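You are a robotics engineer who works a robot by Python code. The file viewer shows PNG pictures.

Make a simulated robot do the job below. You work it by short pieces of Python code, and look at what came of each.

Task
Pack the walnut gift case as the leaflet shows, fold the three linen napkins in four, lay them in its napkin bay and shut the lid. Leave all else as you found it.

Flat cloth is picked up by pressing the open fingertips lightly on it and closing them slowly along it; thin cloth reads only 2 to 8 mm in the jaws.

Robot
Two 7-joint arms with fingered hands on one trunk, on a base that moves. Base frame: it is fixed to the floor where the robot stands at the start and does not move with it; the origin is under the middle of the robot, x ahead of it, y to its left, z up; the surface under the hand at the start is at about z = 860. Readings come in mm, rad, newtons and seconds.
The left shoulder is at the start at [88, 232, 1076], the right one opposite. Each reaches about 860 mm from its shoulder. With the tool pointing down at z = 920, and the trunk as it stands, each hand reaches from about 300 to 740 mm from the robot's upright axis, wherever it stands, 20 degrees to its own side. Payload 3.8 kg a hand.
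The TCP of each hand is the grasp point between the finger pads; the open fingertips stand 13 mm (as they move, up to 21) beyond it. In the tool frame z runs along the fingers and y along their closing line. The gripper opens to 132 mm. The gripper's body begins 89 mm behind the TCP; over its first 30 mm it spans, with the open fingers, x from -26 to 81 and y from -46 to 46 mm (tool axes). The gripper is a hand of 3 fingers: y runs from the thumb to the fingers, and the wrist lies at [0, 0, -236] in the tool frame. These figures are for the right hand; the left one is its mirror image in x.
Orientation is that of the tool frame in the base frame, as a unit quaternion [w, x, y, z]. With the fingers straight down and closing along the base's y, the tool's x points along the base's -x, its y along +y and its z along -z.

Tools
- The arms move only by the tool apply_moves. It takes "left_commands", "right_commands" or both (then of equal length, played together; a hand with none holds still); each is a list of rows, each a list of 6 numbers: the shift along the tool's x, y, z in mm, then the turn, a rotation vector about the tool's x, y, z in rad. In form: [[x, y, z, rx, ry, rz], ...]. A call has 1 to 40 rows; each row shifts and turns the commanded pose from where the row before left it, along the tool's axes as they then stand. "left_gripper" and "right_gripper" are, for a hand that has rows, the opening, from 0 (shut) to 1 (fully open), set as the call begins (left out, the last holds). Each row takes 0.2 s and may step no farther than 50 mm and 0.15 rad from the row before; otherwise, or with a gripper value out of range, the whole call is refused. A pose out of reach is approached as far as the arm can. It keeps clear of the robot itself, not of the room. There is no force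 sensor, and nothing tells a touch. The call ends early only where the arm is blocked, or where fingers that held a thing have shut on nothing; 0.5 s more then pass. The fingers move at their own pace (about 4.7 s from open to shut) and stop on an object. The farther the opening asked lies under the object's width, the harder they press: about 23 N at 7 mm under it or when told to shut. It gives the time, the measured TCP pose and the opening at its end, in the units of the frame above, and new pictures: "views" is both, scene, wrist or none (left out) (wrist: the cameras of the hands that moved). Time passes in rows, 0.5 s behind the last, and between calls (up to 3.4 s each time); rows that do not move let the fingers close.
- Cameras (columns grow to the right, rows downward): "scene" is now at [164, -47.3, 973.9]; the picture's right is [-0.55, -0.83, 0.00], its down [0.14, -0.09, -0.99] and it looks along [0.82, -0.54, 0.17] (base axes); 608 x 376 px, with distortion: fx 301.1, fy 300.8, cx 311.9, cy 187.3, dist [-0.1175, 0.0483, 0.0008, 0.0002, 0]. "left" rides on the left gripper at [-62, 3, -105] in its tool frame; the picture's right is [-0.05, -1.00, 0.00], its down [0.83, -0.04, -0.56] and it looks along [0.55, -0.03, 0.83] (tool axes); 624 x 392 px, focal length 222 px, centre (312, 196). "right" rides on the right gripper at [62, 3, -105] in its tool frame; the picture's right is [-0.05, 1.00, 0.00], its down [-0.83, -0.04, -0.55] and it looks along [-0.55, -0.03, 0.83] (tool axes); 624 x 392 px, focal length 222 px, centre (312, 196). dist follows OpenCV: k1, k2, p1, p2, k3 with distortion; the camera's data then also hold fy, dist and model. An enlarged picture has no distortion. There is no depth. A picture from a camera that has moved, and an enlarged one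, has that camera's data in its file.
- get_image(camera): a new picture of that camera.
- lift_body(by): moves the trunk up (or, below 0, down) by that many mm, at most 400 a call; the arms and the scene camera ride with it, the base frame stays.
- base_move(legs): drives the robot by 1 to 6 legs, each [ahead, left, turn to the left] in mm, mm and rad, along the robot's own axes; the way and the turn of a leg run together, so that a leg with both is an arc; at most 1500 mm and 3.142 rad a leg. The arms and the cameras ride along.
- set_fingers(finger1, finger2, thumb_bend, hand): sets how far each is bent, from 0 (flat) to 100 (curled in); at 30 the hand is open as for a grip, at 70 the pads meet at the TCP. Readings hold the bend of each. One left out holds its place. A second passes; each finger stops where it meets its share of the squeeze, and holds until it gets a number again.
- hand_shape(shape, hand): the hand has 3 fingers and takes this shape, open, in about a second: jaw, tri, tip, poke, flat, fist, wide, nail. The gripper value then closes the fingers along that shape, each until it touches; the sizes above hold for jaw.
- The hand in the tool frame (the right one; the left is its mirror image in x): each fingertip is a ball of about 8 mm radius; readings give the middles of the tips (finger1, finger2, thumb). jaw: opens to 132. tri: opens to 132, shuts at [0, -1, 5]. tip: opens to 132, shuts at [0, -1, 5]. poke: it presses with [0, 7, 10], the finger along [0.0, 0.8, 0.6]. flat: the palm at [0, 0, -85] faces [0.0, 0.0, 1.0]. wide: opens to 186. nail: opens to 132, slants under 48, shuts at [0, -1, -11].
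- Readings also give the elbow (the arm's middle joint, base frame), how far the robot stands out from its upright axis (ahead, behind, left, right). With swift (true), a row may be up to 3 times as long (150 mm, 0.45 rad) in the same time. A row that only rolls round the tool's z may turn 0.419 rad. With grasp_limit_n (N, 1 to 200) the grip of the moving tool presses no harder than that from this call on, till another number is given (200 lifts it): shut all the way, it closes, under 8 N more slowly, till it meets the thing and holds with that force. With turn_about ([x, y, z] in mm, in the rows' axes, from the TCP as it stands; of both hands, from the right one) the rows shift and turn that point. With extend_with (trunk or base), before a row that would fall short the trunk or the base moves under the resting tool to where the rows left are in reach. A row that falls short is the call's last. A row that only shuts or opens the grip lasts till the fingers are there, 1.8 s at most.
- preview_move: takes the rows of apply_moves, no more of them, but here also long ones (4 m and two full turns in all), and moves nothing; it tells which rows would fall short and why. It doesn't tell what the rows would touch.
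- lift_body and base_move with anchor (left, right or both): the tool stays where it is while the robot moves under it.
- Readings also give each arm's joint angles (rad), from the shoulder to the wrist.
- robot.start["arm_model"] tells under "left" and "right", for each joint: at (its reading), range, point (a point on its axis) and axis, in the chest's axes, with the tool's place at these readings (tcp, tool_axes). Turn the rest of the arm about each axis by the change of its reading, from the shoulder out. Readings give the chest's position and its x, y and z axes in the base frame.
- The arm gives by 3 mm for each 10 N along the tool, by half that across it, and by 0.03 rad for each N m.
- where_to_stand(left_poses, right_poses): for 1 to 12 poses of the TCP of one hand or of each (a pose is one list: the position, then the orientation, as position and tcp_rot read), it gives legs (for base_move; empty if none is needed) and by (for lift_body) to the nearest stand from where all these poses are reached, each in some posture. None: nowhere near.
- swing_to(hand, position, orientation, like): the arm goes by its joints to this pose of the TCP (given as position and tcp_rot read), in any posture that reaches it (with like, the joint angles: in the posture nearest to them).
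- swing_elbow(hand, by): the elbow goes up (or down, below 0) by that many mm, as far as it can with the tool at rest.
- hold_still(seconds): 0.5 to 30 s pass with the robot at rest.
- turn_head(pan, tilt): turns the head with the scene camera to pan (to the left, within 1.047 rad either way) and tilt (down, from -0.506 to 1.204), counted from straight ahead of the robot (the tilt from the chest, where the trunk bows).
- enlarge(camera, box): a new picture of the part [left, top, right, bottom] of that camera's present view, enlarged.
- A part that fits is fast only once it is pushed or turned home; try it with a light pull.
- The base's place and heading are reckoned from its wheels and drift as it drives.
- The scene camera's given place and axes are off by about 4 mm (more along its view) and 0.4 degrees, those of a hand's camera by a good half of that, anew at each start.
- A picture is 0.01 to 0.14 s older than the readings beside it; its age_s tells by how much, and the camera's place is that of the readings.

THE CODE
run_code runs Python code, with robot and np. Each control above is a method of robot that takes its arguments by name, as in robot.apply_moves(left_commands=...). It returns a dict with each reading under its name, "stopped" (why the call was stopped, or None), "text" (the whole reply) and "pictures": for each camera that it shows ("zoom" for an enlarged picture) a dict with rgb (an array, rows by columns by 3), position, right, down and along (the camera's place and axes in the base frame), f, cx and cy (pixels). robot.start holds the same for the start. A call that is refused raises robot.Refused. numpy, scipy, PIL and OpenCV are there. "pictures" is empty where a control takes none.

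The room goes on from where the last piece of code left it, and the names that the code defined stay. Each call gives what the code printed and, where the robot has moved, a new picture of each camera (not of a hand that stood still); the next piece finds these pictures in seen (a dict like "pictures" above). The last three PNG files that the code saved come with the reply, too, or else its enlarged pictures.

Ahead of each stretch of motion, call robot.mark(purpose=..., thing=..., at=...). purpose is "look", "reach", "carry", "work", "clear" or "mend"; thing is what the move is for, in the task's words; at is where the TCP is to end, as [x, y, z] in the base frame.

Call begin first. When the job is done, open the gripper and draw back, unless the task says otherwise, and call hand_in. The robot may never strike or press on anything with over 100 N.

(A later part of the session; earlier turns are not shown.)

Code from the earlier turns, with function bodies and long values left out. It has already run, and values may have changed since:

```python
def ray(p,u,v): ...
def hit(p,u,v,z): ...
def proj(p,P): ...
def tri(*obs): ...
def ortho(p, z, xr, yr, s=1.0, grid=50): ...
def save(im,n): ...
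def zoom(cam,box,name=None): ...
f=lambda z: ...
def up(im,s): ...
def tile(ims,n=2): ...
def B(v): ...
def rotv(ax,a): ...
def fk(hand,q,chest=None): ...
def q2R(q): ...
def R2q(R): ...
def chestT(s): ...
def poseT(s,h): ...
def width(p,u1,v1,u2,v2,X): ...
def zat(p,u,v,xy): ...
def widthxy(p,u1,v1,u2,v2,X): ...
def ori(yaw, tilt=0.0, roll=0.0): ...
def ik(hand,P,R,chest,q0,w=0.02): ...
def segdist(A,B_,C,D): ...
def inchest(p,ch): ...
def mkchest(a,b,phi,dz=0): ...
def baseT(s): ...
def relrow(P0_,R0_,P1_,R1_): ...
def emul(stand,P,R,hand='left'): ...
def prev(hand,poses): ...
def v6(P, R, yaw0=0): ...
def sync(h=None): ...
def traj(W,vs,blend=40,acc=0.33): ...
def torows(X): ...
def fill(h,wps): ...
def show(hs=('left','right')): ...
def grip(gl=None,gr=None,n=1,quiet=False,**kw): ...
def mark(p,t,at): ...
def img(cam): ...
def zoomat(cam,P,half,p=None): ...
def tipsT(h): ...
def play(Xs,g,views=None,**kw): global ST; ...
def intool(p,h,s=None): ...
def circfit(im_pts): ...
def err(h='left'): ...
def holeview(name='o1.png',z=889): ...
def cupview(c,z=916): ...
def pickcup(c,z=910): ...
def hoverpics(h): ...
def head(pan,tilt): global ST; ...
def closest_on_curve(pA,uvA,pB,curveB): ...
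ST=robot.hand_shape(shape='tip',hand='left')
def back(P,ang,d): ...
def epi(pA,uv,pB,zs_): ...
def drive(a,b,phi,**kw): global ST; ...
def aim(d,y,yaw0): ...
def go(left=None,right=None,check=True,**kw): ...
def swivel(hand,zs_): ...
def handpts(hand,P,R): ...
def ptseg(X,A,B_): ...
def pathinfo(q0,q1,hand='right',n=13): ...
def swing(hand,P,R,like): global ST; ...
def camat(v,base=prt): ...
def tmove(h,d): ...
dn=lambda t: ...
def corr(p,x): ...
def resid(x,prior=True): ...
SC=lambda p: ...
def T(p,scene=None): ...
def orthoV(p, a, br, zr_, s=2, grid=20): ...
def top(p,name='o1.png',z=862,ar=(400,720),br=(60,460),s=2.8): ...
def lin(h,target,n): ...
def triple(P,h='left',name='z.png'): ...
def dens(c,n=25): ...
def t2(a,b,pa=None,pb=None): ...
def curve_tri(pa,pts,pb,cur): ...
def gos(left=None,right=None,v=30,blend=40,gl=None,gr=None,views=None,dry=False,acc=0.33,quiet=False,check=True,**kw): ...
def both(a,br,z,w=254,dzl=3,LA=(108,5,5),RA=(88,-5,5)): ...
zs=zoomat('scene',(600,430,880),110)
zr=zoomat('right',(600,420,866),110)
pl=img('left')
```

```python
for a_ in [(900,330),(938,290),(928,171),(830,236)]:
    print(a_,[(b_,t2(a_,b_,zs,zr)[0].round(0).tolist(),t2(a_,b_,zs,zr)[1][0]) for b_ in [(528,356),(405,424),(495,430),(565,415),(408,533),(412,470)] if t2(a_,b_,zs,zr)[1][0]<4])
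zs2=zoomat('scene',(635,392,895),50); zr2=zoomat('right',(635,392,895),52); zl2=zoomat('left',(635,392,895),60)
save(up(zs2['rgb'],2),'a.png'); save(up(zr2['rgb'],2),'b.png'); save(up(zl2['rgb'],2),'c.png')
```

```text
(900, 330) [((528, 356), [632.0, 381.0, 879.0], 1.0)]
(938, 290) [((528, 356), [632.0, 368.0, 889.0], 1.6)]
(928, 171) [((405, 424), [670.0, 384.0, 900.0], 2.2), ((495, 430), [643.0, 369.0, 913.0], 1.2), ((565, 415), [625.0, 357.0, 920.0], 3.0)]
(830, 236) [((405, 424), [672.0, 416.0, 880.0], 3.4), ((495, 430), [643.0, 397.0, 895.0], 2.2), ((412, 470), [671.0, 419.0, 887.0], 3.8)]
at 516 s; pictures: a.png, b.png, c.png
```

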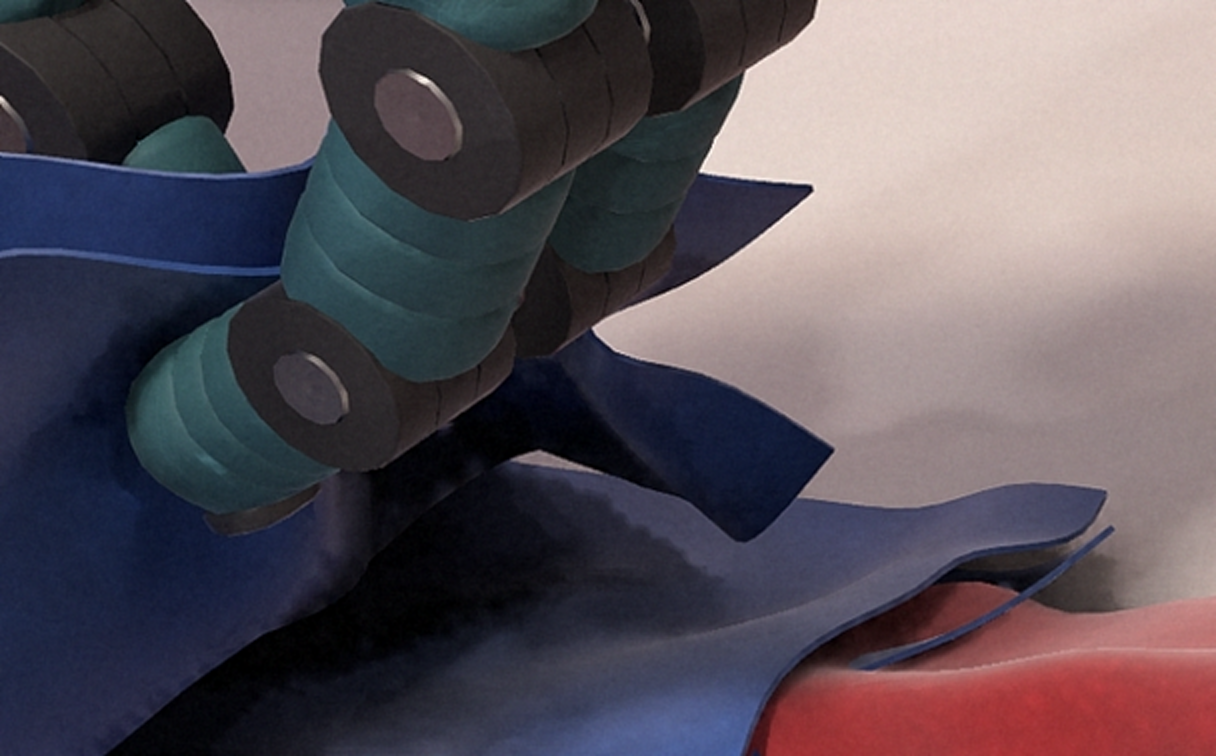

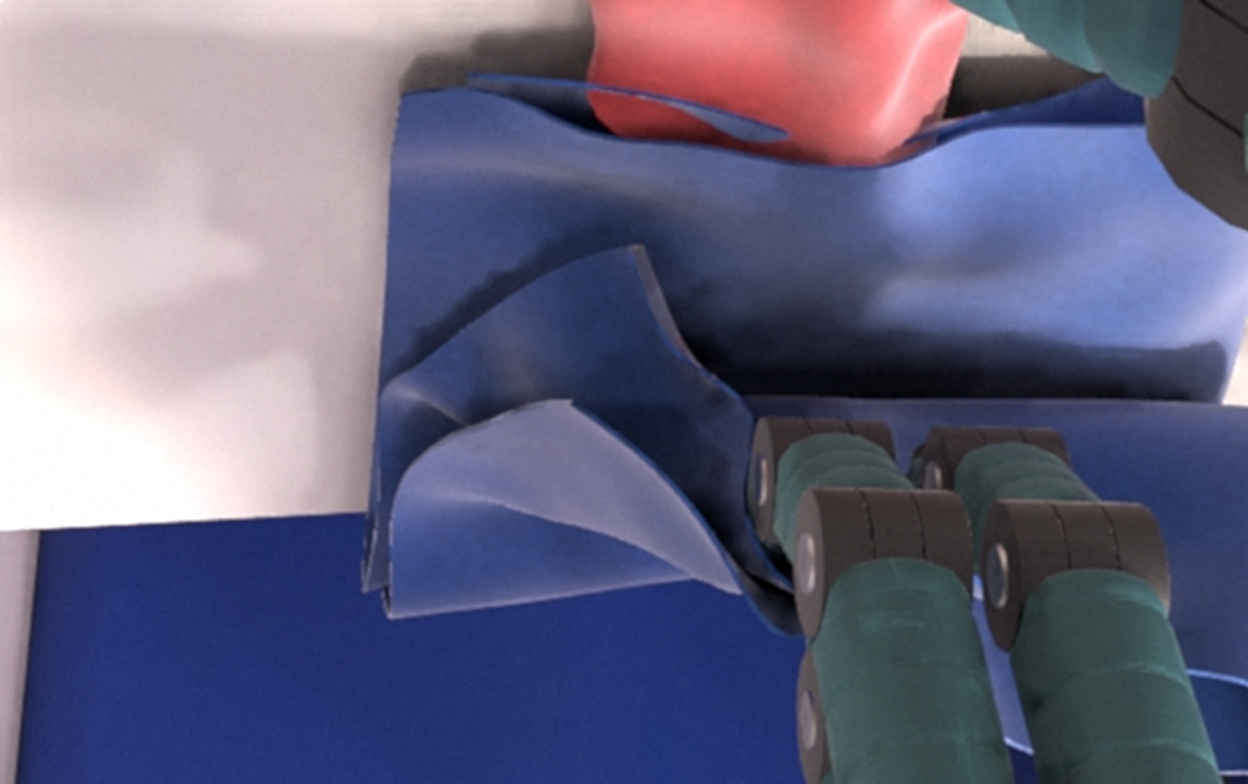

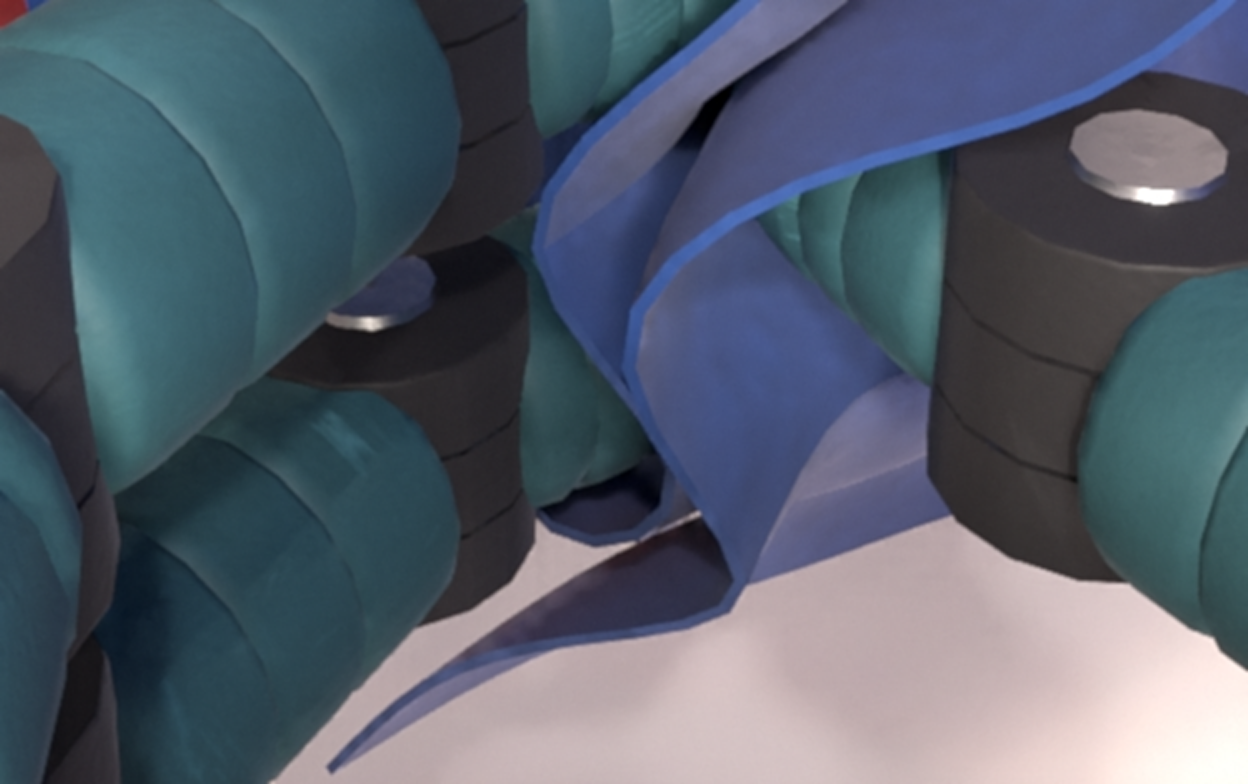

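```python
gos(left=[(607,391,910,172,0,18),(600,384,892,172,0,18)],v=[10,8],blend=8,quiet=True)
z1=zoomat('scene',(600,420,880),100)
mark('clear','blue napkin',(600,345,935))
play({'left':lin('left',(599,360,901,172,0,4),7)},{'left':38})
z2=zoomat('scene',(600,420,880),100); zr=zoomat('right',(600,420,866),110); show(['left'])
save(up(z1['rgb'],2),'a.png'); save(up(z2['rgb'],2),'b.png'); save(up(zr['rgb'],2),'c.png')
```

```text
left at [597.7 359.5 900.6 172.2   0.    3.9] err [-1.3 -0.5 -0.4  0.2  0.  -0.1] w 39.2 q [ 1.48  0.97 -1.35  1.78  1.49 -1.47 -0.59] elbow [ 439.  594. 1186.] tips [[-12.0, 27.1, 4.8], [12.4, 26.9, 4.8], [0.7, -27.9, 3.8]]
t 519.2 stopped None chest [ 131.  177. 1180.]
at 519 s; pictures: scene, left, a.png, b.png, c.png
```

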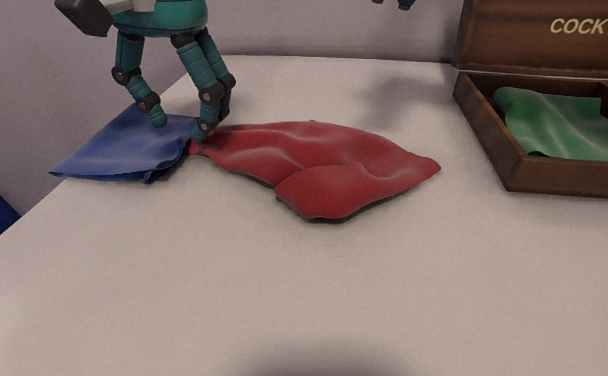

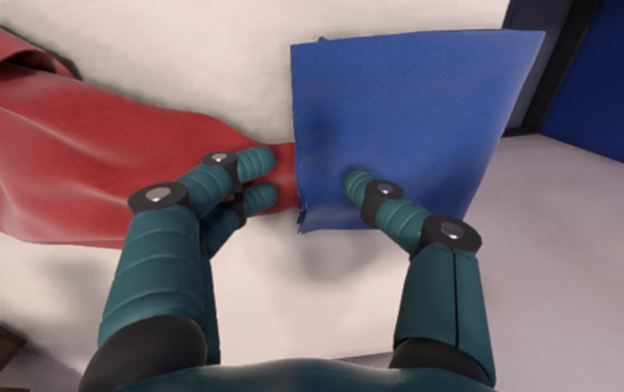

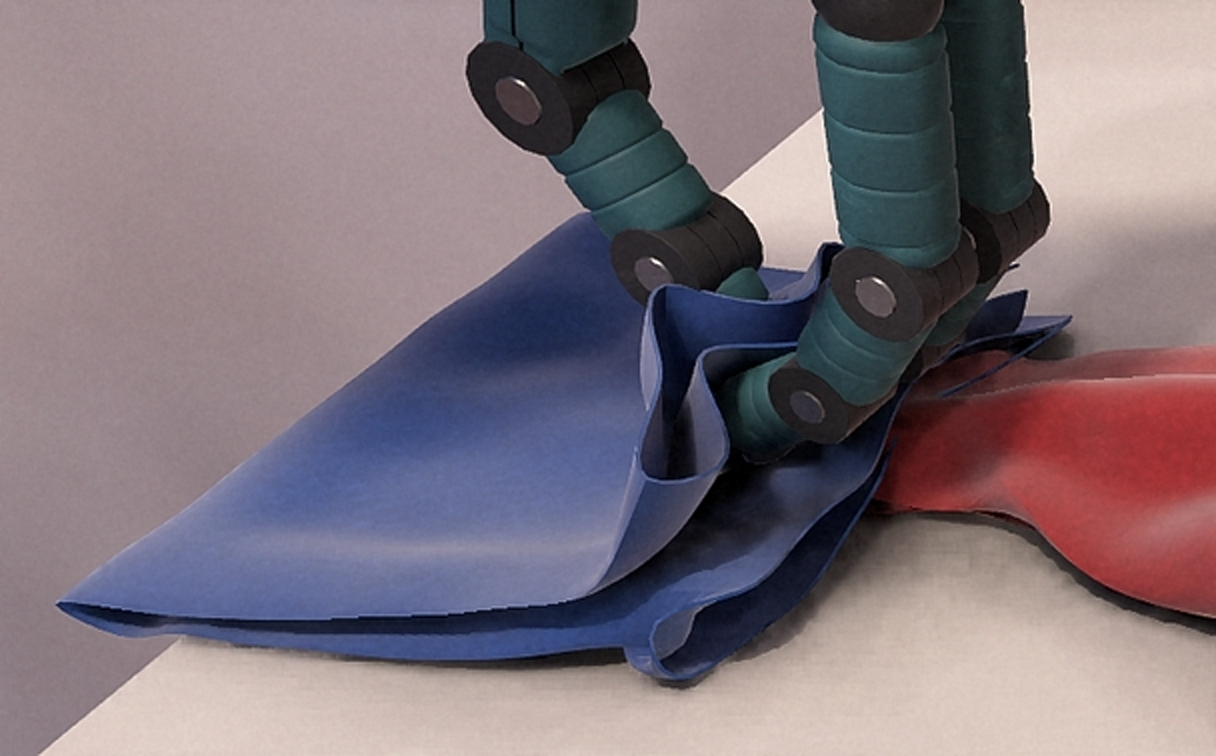

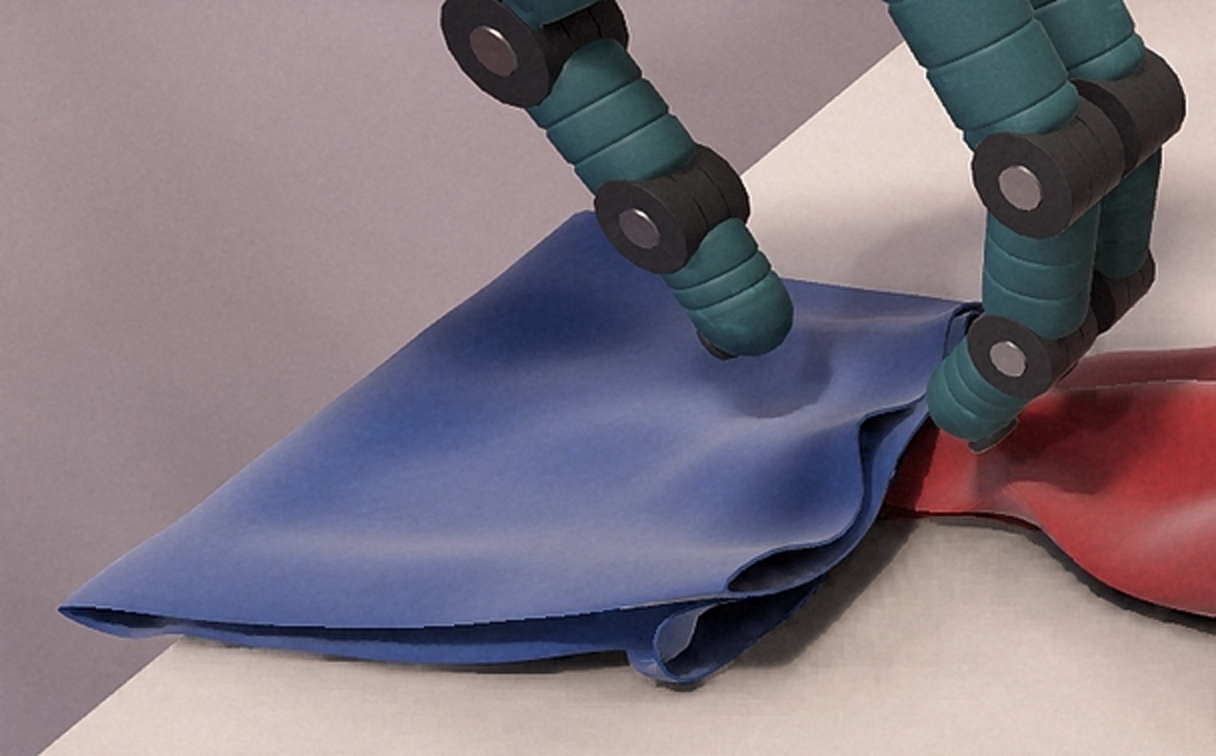

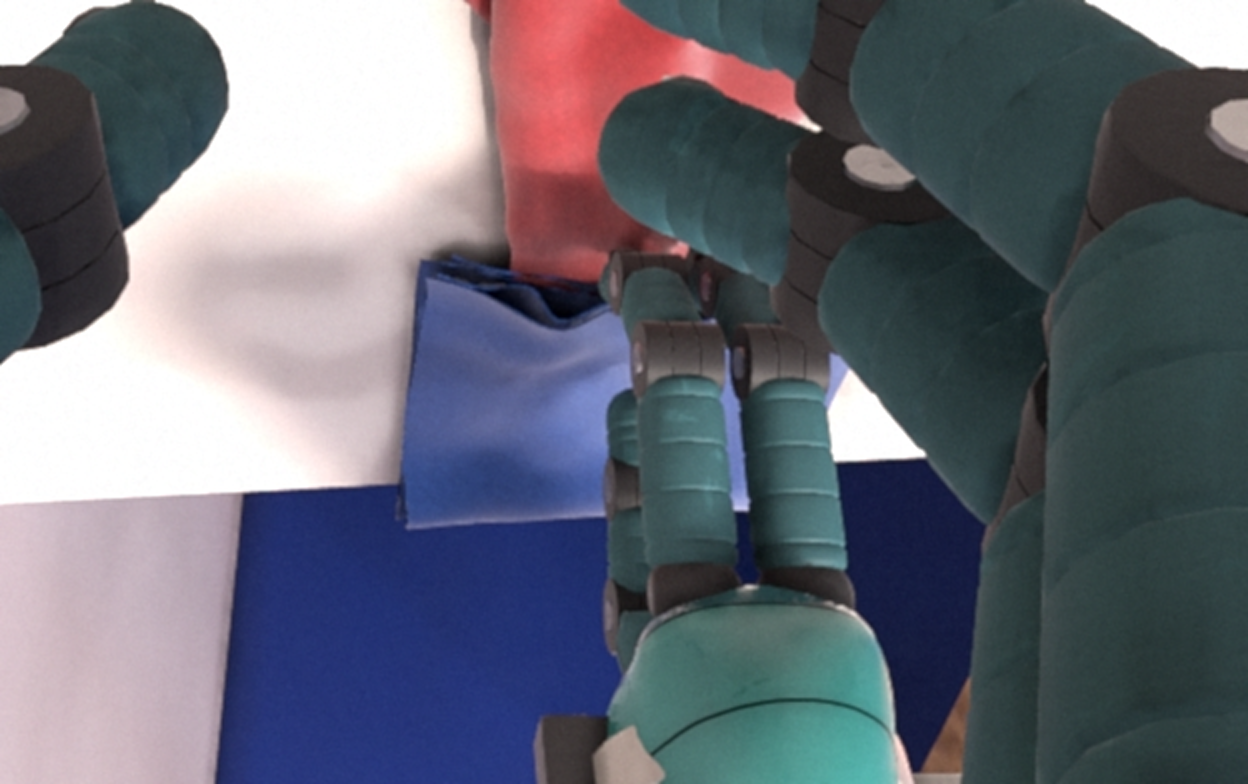

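```python
pl=img('left')
print(tri((z2,30,303),(pl,545,32))); print(t2((590,212),(408,527),z2,zr))
curve_tri(zr,[(450,525),(530,521),(600,518),(742,511)],z2,[(60,606),(130,550),(240,470),(330,405),(430,325),(520,260),(590,212)])
save(tile([ortho(pl,875,(480,720),(300,560),3),ortho(z2,875,(480,720),(300,560),3)],2),'a.png')
```

```text
(array([539.84, 498.21, 864.74]), [2.5, 2.5])
(array([676.76, 474.63, 879.43]), [0.2, 0.2])
(450, 525) [665. 541. 841.] 0.0
(530, 521) [632. 522. 853.] 0.0
(600, 518) [603. 538. 844.] 0.0
(742, 511) [550. 517. 856.] 0.0
at 519 s; pictures: a.png
```

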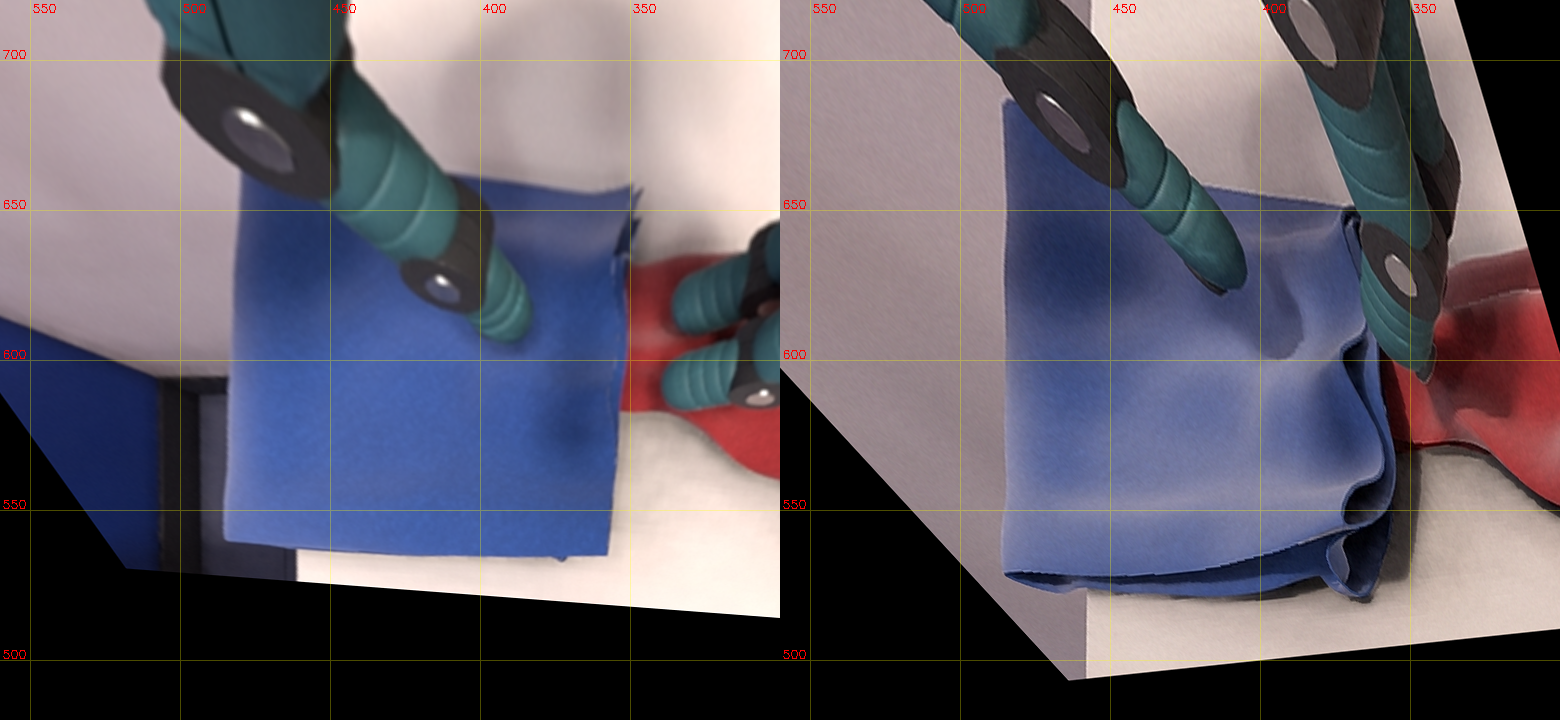

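```python
mark('work','blue napkin',(614,445,878))
gos(left=[(608,400,906,174,0,0),(614,431,900,175,0,0),(614,431,878,175,0,0)],v=[18,14,8],blend=10,quiet=True); print(err().round(1),tipsT('left').round(1))
gos(left=[(614,444,878,178,0,0)],v=5); print(tipsT('left').round(1))
z2=zoomat('scene',(600,430,880),100); zr=zoomat('right',(600,430,866),110)
save(up(z2['rgb'],2),'b.png'); save(up(zr['rgb'],2),'c.png')
```

```text
[-0.9 -0.5  1.   0.1 -0.1 -0. ] [[598.8 404.5 874.2]
 [623.1 402.6 874.2]
 [616.2 458.2 875.2]]
left at [612.8 443.8 879.4 177.7  -0.1  -0.1] err [-1.2 -0.2  1.4 -0.3 -0.1 -0.1] w 38.1 q [ 1.37  1.15 -1.34  1.72  1.54 -1.35 -0.76] elbow [ 400.  643. 1182.] tips [[-12.0, 27.1, 4.8], [12.8, 26.7, 5.7], [0.7, -27.9, 3.8]]
t 522.5 stopped None chest [ 131.  177. 1179.]
[[599.7 417.2 874.7]
 [624.5 416.6 873.7]
 [614.6 471.6 875.5]]
at 522 s; pictures: scene, left, b.png, c.png
```

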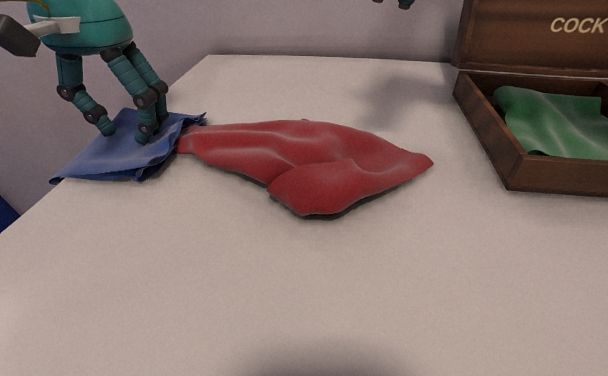

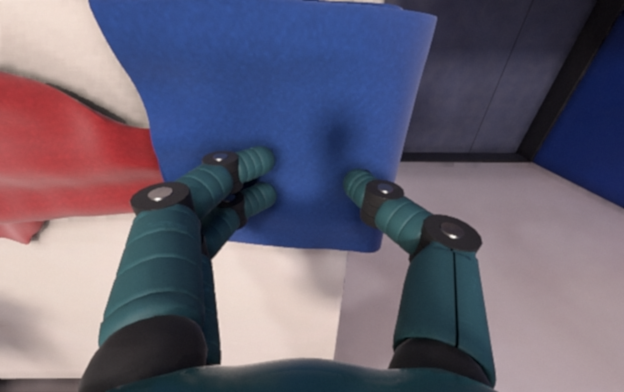

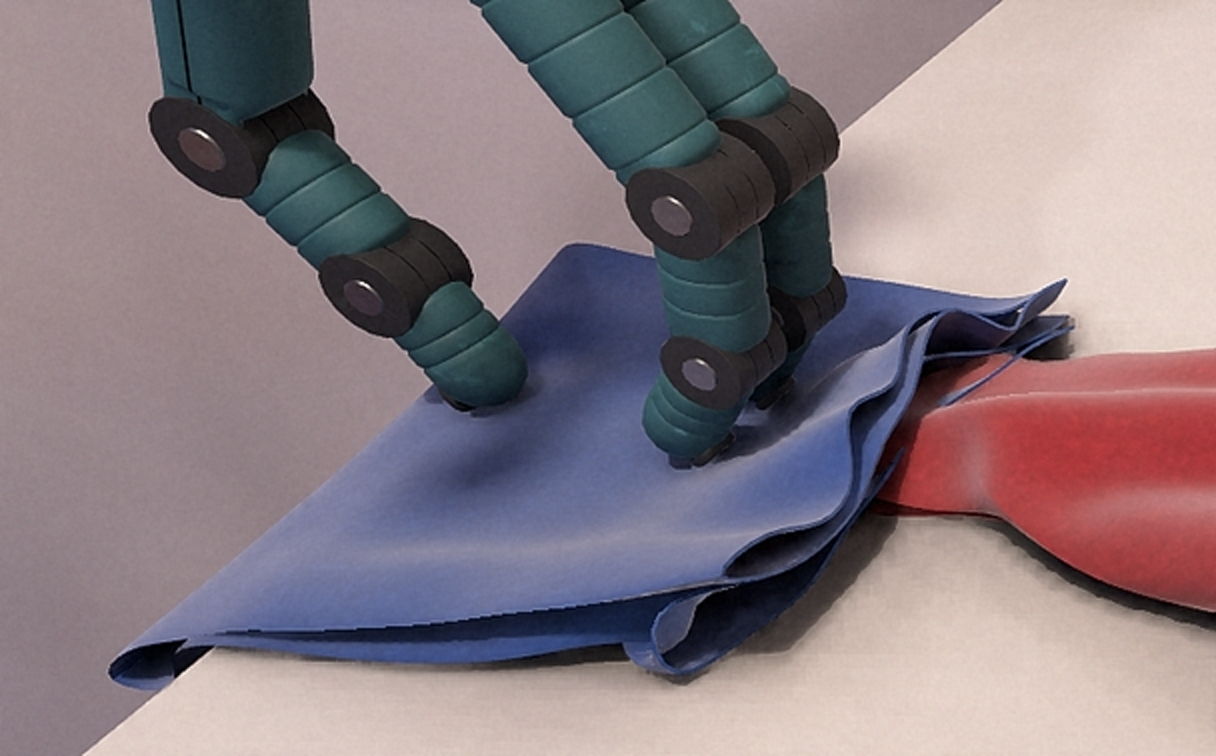

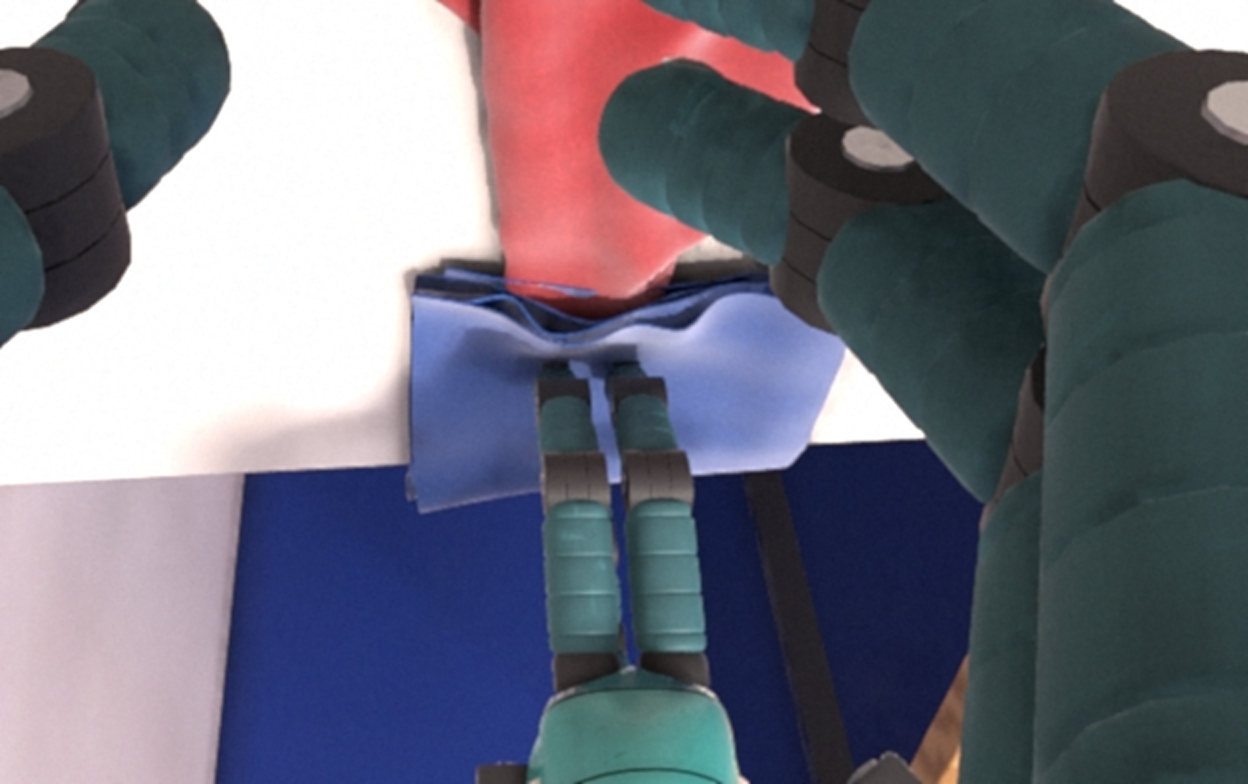

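```python
mark('reach','blue napkin',(612,487,872))
gos(left=[(614,447,904,178,0,-4),(613,508,916,180,0,-32),(612,514,870,180,0,-55)],v=[14,30,24],blend=22,gl=46)
zs=zoomat('scene',(610,480,866),75); zl=zoomat('left',(612,490,862),150)
save(up(zs['rgb'],2),'a.png'); save(up(zl['rgb'],2),'c.png'); print(tipsT('left').round(1))
```

```text
left at [611.1 513.4 870.6 179.9  -0.2 -54.9] err [-0.9 -0.6  0.6 -0.1 -0.2  0.1] w 46.2 q [ 0.88  1.2  -0.97  1.09  2.48 -1.36 -1.83] elbow [ 331.  685. 1105.] tips [[-12.5, 31.8, 4.6], [11.8, 31.5, 5.6], [-0.3, -32.3, 3.6]]
t 525.5 stopped None chest [ 131.  177. 1179.]
[[598.6 491.4 894. ]
 [622.9 490.7 893.1]
 [610.7 529.  842.1]]
at 526 s; pictures: scene, left, a.png, c.png
```

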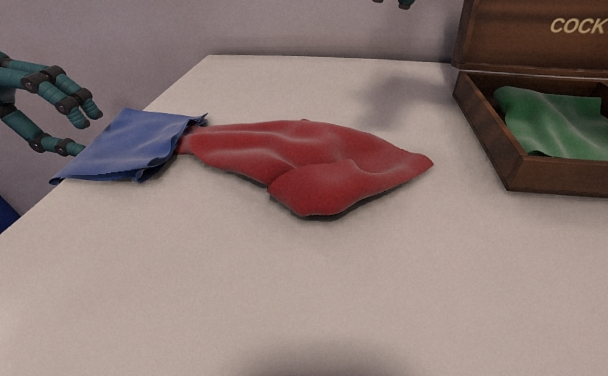

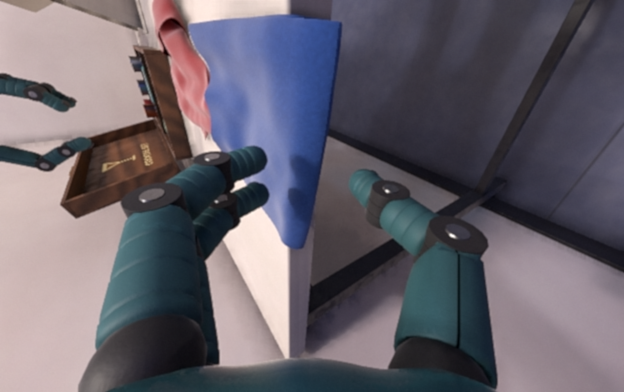

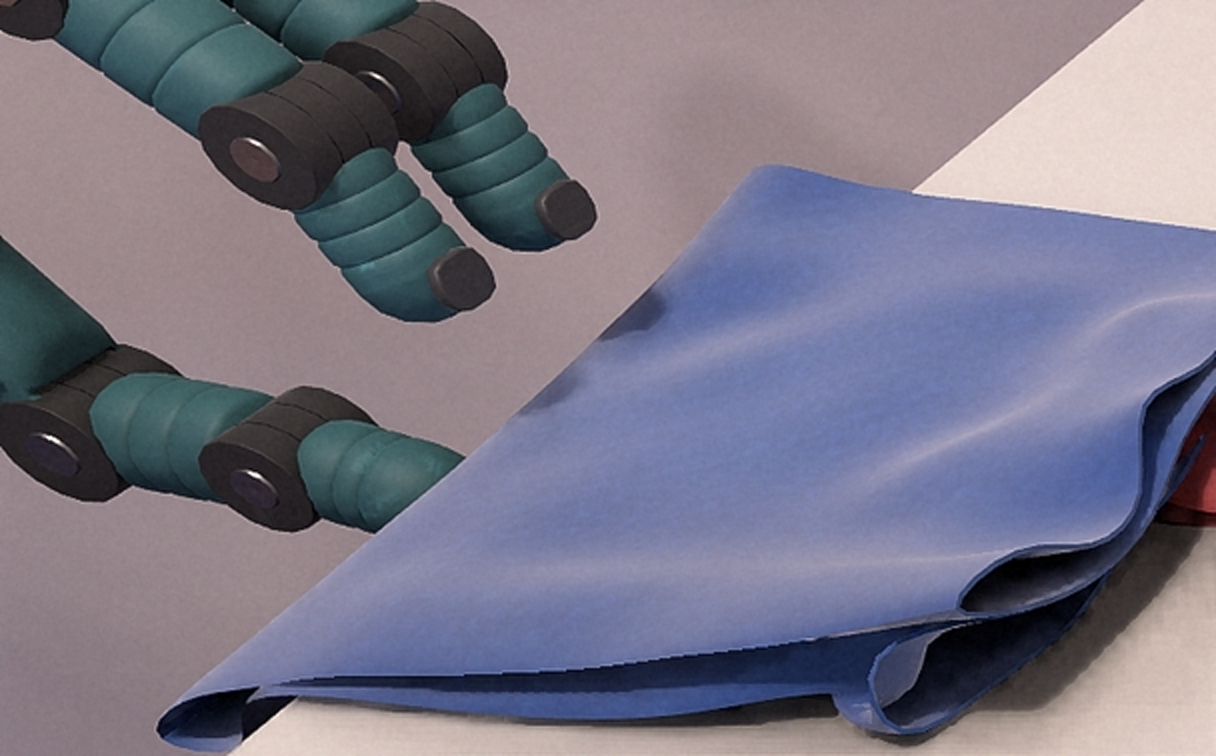

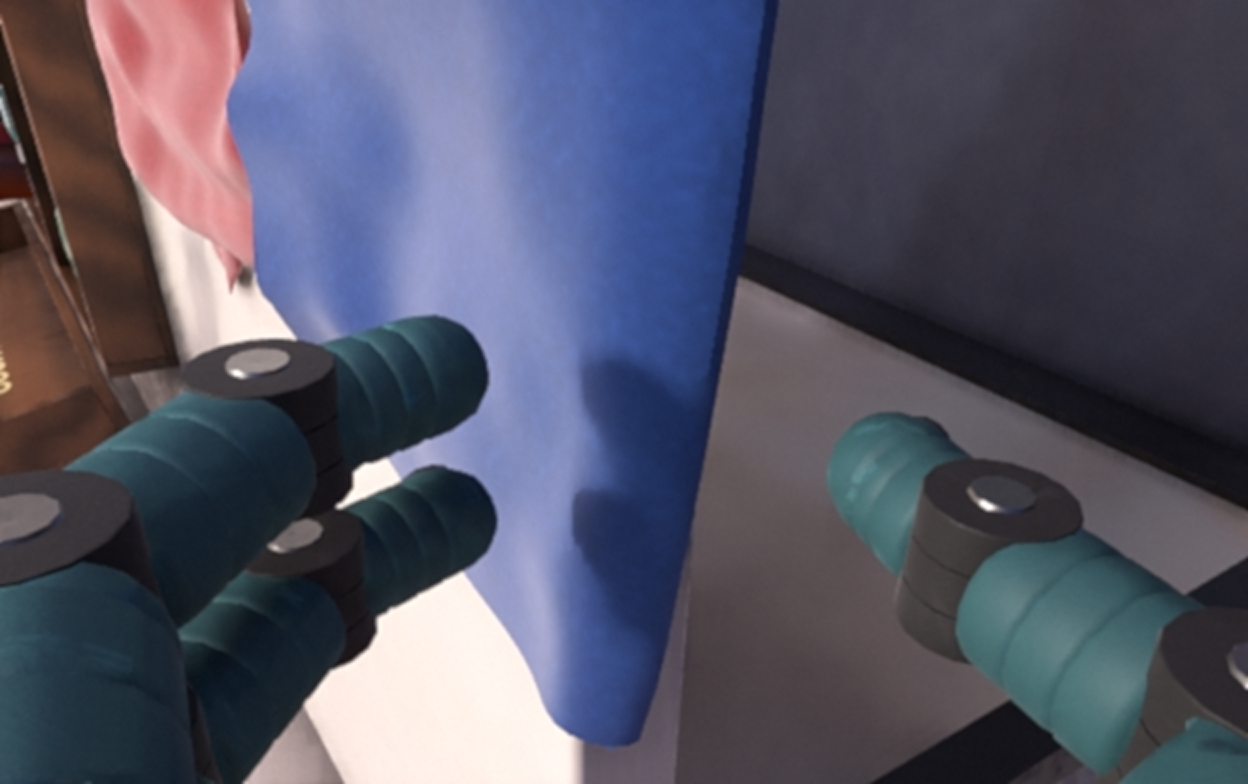

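```python
for u,v in [(762,120),(735,290),(716,400),(690,540),(640,740)]:
    o,d=ray(zl,u/2,v/2); print((u,v),[ (o+d*(b-o[1])/d[1]).round(0) for b in (488,492,496,500)])
pl=img('left'); print(tri((zs,80,362),(pl,340,24))); print(t2((765,167),(610,743),zs,zl))
print([ (lambda o,d:(o+d*(476-o[1])/d[1]).round(0))(*ray(zl,u/2,v/2)) for u,v in [(582,775),(678,775)]])
```

```text
(762, 120) [array([575., 488., 838.]), array([574., 492., 841.]), array([573., 496., 845.]), array([572., 500., 848.])]
(735, 290) [array([600., 488., 840.]), array([598., 492., 843.]), array([596., 496., 847.]), array([594., 500., 850.])]
(716, 400) [array([619., 488., 842.]), array([616., 492., 845.]), array([614., 496., 848.]), array([611., 500., 852.])]
(690, 540) [array([647., 488., 845.]), array([643., 492., 848.]), array([640., 496., 851.]), array([636., 500., 855.])]
(640, 740) [array([694., 488., 854.]), array([689., 492., 857.]), array([684., 496., 860.]), array([679., 500., 863.])]
(array([538.84, 506.58, 852.87]), [1.7, 1.7])
(array([679.52, 497.4 , 868.77]), [1.2, 1.2])
[array([712., 476., 861.]), array([729., 476., 834.])]
at 526 s; pictures: none, as the robot has not moved
```

```python
gos(left=[(612,498,864),(612,471,864)],v=[10,9],blend=8,gl=52,quiet=True)
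play({'left':lin('left',(612,479,869),5)},{'left':27}); print(tipsT('left').round(1))
z1=zoomat('left',(612,488,860),110)
X=lin('left',(612,485.5,873.5),3); X=np.vstack([X,[X[-1]]*3])
play({'left':X},{'left':0}); show(['left']); print(tipsT('left').round(1))
zs=zoomat('scene',(605,460,870),90); zl=zoomat('left',(612,488,866),130)
save(up(z1['rgb'],2),'a.png'); save(up(zs['rgb'],2),'b.png'); save(up(zl['rgb'],2),'c.png')
```

```text
[[599.1 461.6 882.4]
 [623.1 462.1 882.3]
 [610.2 486.9 848.8]]
left at [610.6 485.5 873.9 179.9  -0.2 -54.9] err [-1.4 -0.   0.4 -0.1 -0.2  0.1] w 0.0 q [ 0.89  1.22 -0.98  1.2   2.48 -1.28 -1.77] elbow [ 329.  688. 1108.] tips [[-11.7, 6.6, 6.2], [12.1, 6.7, 7.2], [-0.7, -10.3, 5.7]]
t 530.2 stopped None chest [ 131.  177. 1179.]
[[598.9 476.6 875.8]
 [622.7 475.7 875.2]
 [609.8 486.8 862.2]]
at 530 s; pictures: scene, left, a.png, b.png, c.png
```

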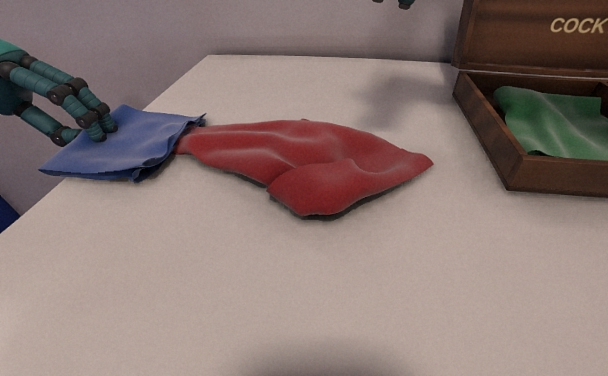

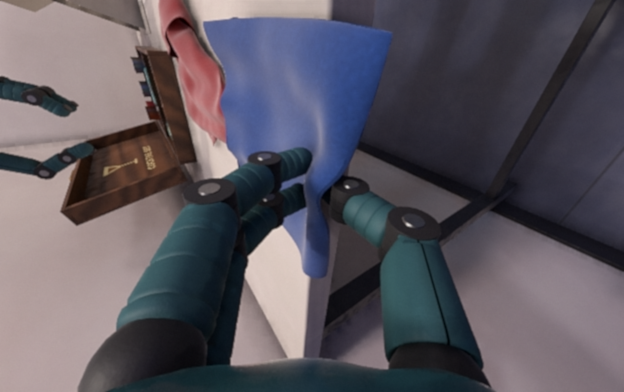

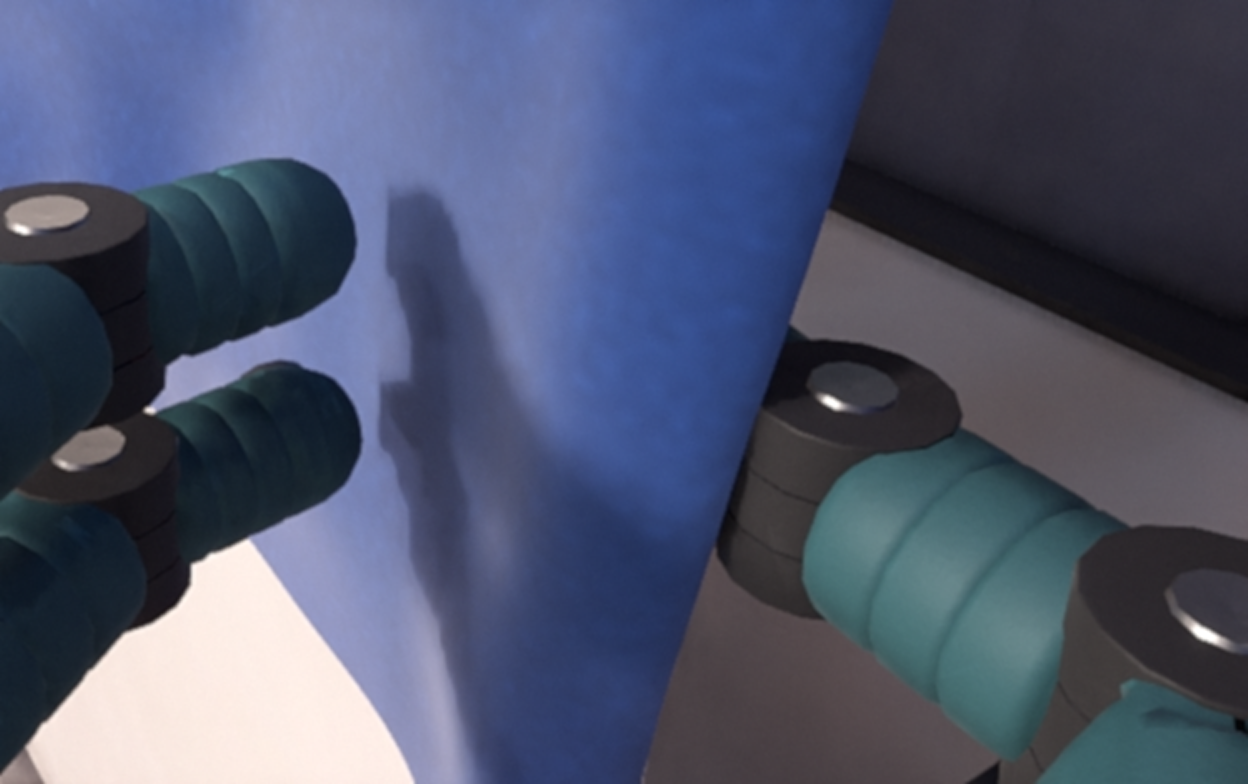

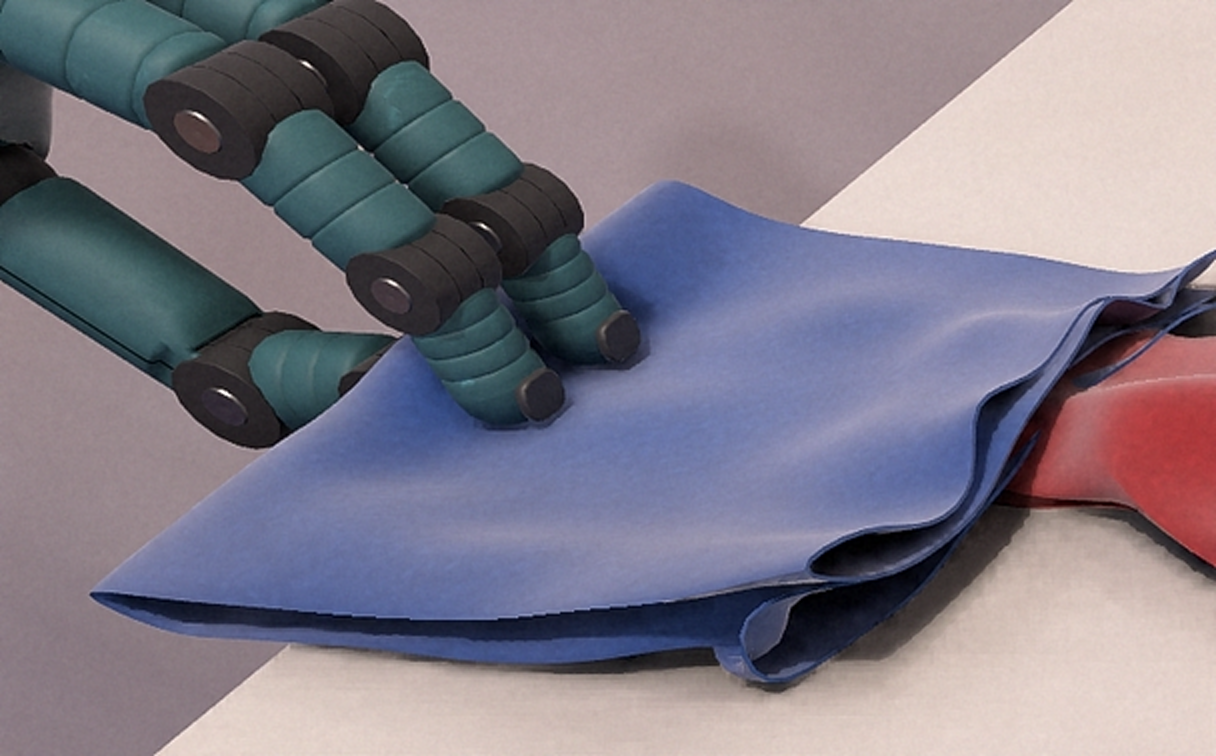

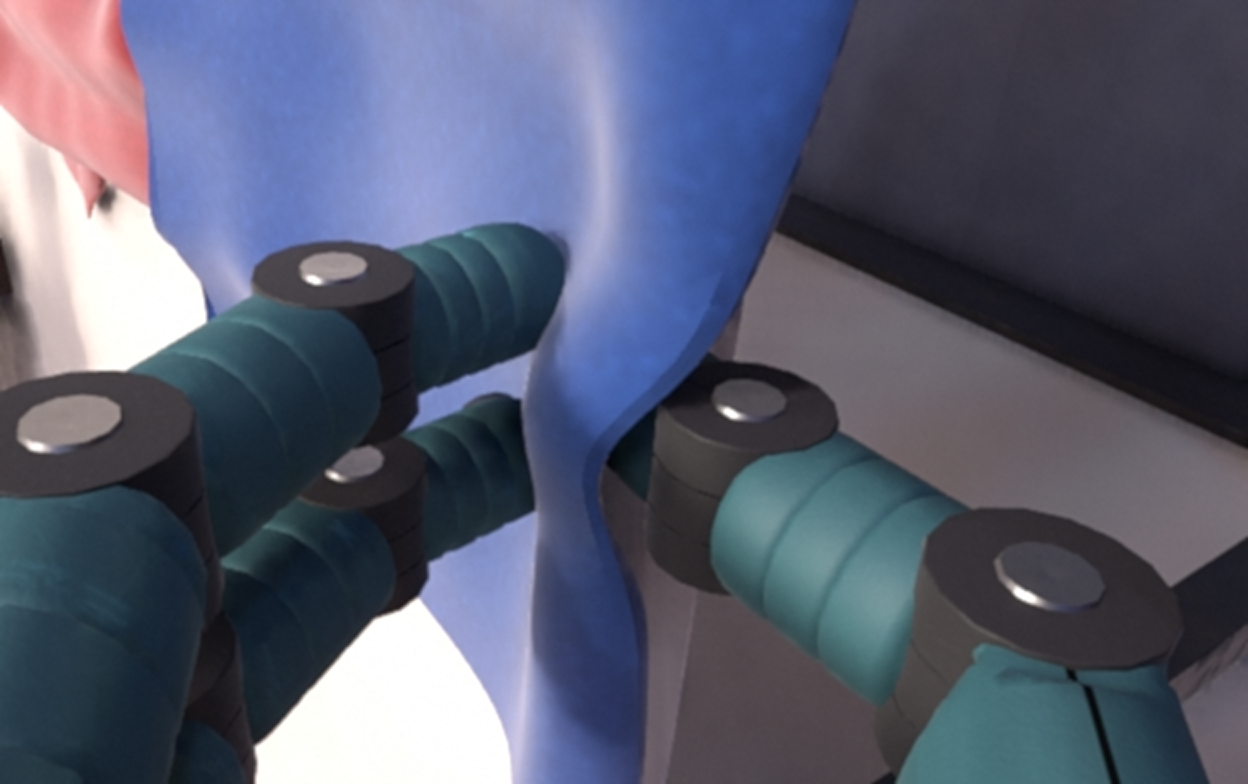

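```python
zs=zoomat('scene',(580,230,870),140); pr=img('right')
zr=zoomat('right',(590,220,870),150)
save(up(zs['rgb'],2),'a.png'); save(up(pr['rgb'],2),'b.png'); save(up(zr['rgb'],2),'c.png'); print(ST['text'])
```

```text
t: 530.2
left_position: [749.3, 216.9, 873.9]
left_tcp_rot: [0.452, 0.871, -0.172, -0.091]
left_width: 0.0
left_shape: tip
left_bend: [71.0, 70.0, 70.0]
left_fingertips: [[-11.7, 6.6, 6.2], [12.1, 6.7, 7.2], [-0.7, -10.3, 5.7]]
left_joint angles: [0.887, 1.215, -0.984, 1.199, 2.482, -1.283, -1.768]
left_elbow: [566.0, 511.2, 1107.9]
right_position: [657.9, -108.9, 1019.3]
right_tcp_rot: [0.075, -0.537, 0.839, 0.048]
right_width: 38.5
right_shape: jaw
right_bend: [59.0, 59.0, 58.0]
right_fingertips: [[12.3, 25.3, 4.9], [-11.7, 26.8, 4.6], [0.2, -28.4, 3.7]]
right_joint angles: [1.927, 0.766, -1.593, 1.459, 1.988, -1.25, -2.068]
right_elbow: [390.9, -306.1, 1290.8]
left joints allow a turn about the tool's z of: [1.396, -4.887]
trunk travel left (down, up): [-476.0, 6.0]
robot x, y, heading: [201.0, 108.4, -0.375]
stands out: [570.0, 280.0, 580.0, 390.0]
chest position: [188.5, 114.2, 1179.3]
chest axes: [[0.92, -0.3625, -0.1488], [0.3666, 0.9304, 0.0001], [0.1384, -0.0547, 0.9889]]
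head pan, tilt: [0.101, 0.721]
at 530 s; pictures: a.png, b.png, c.png
```

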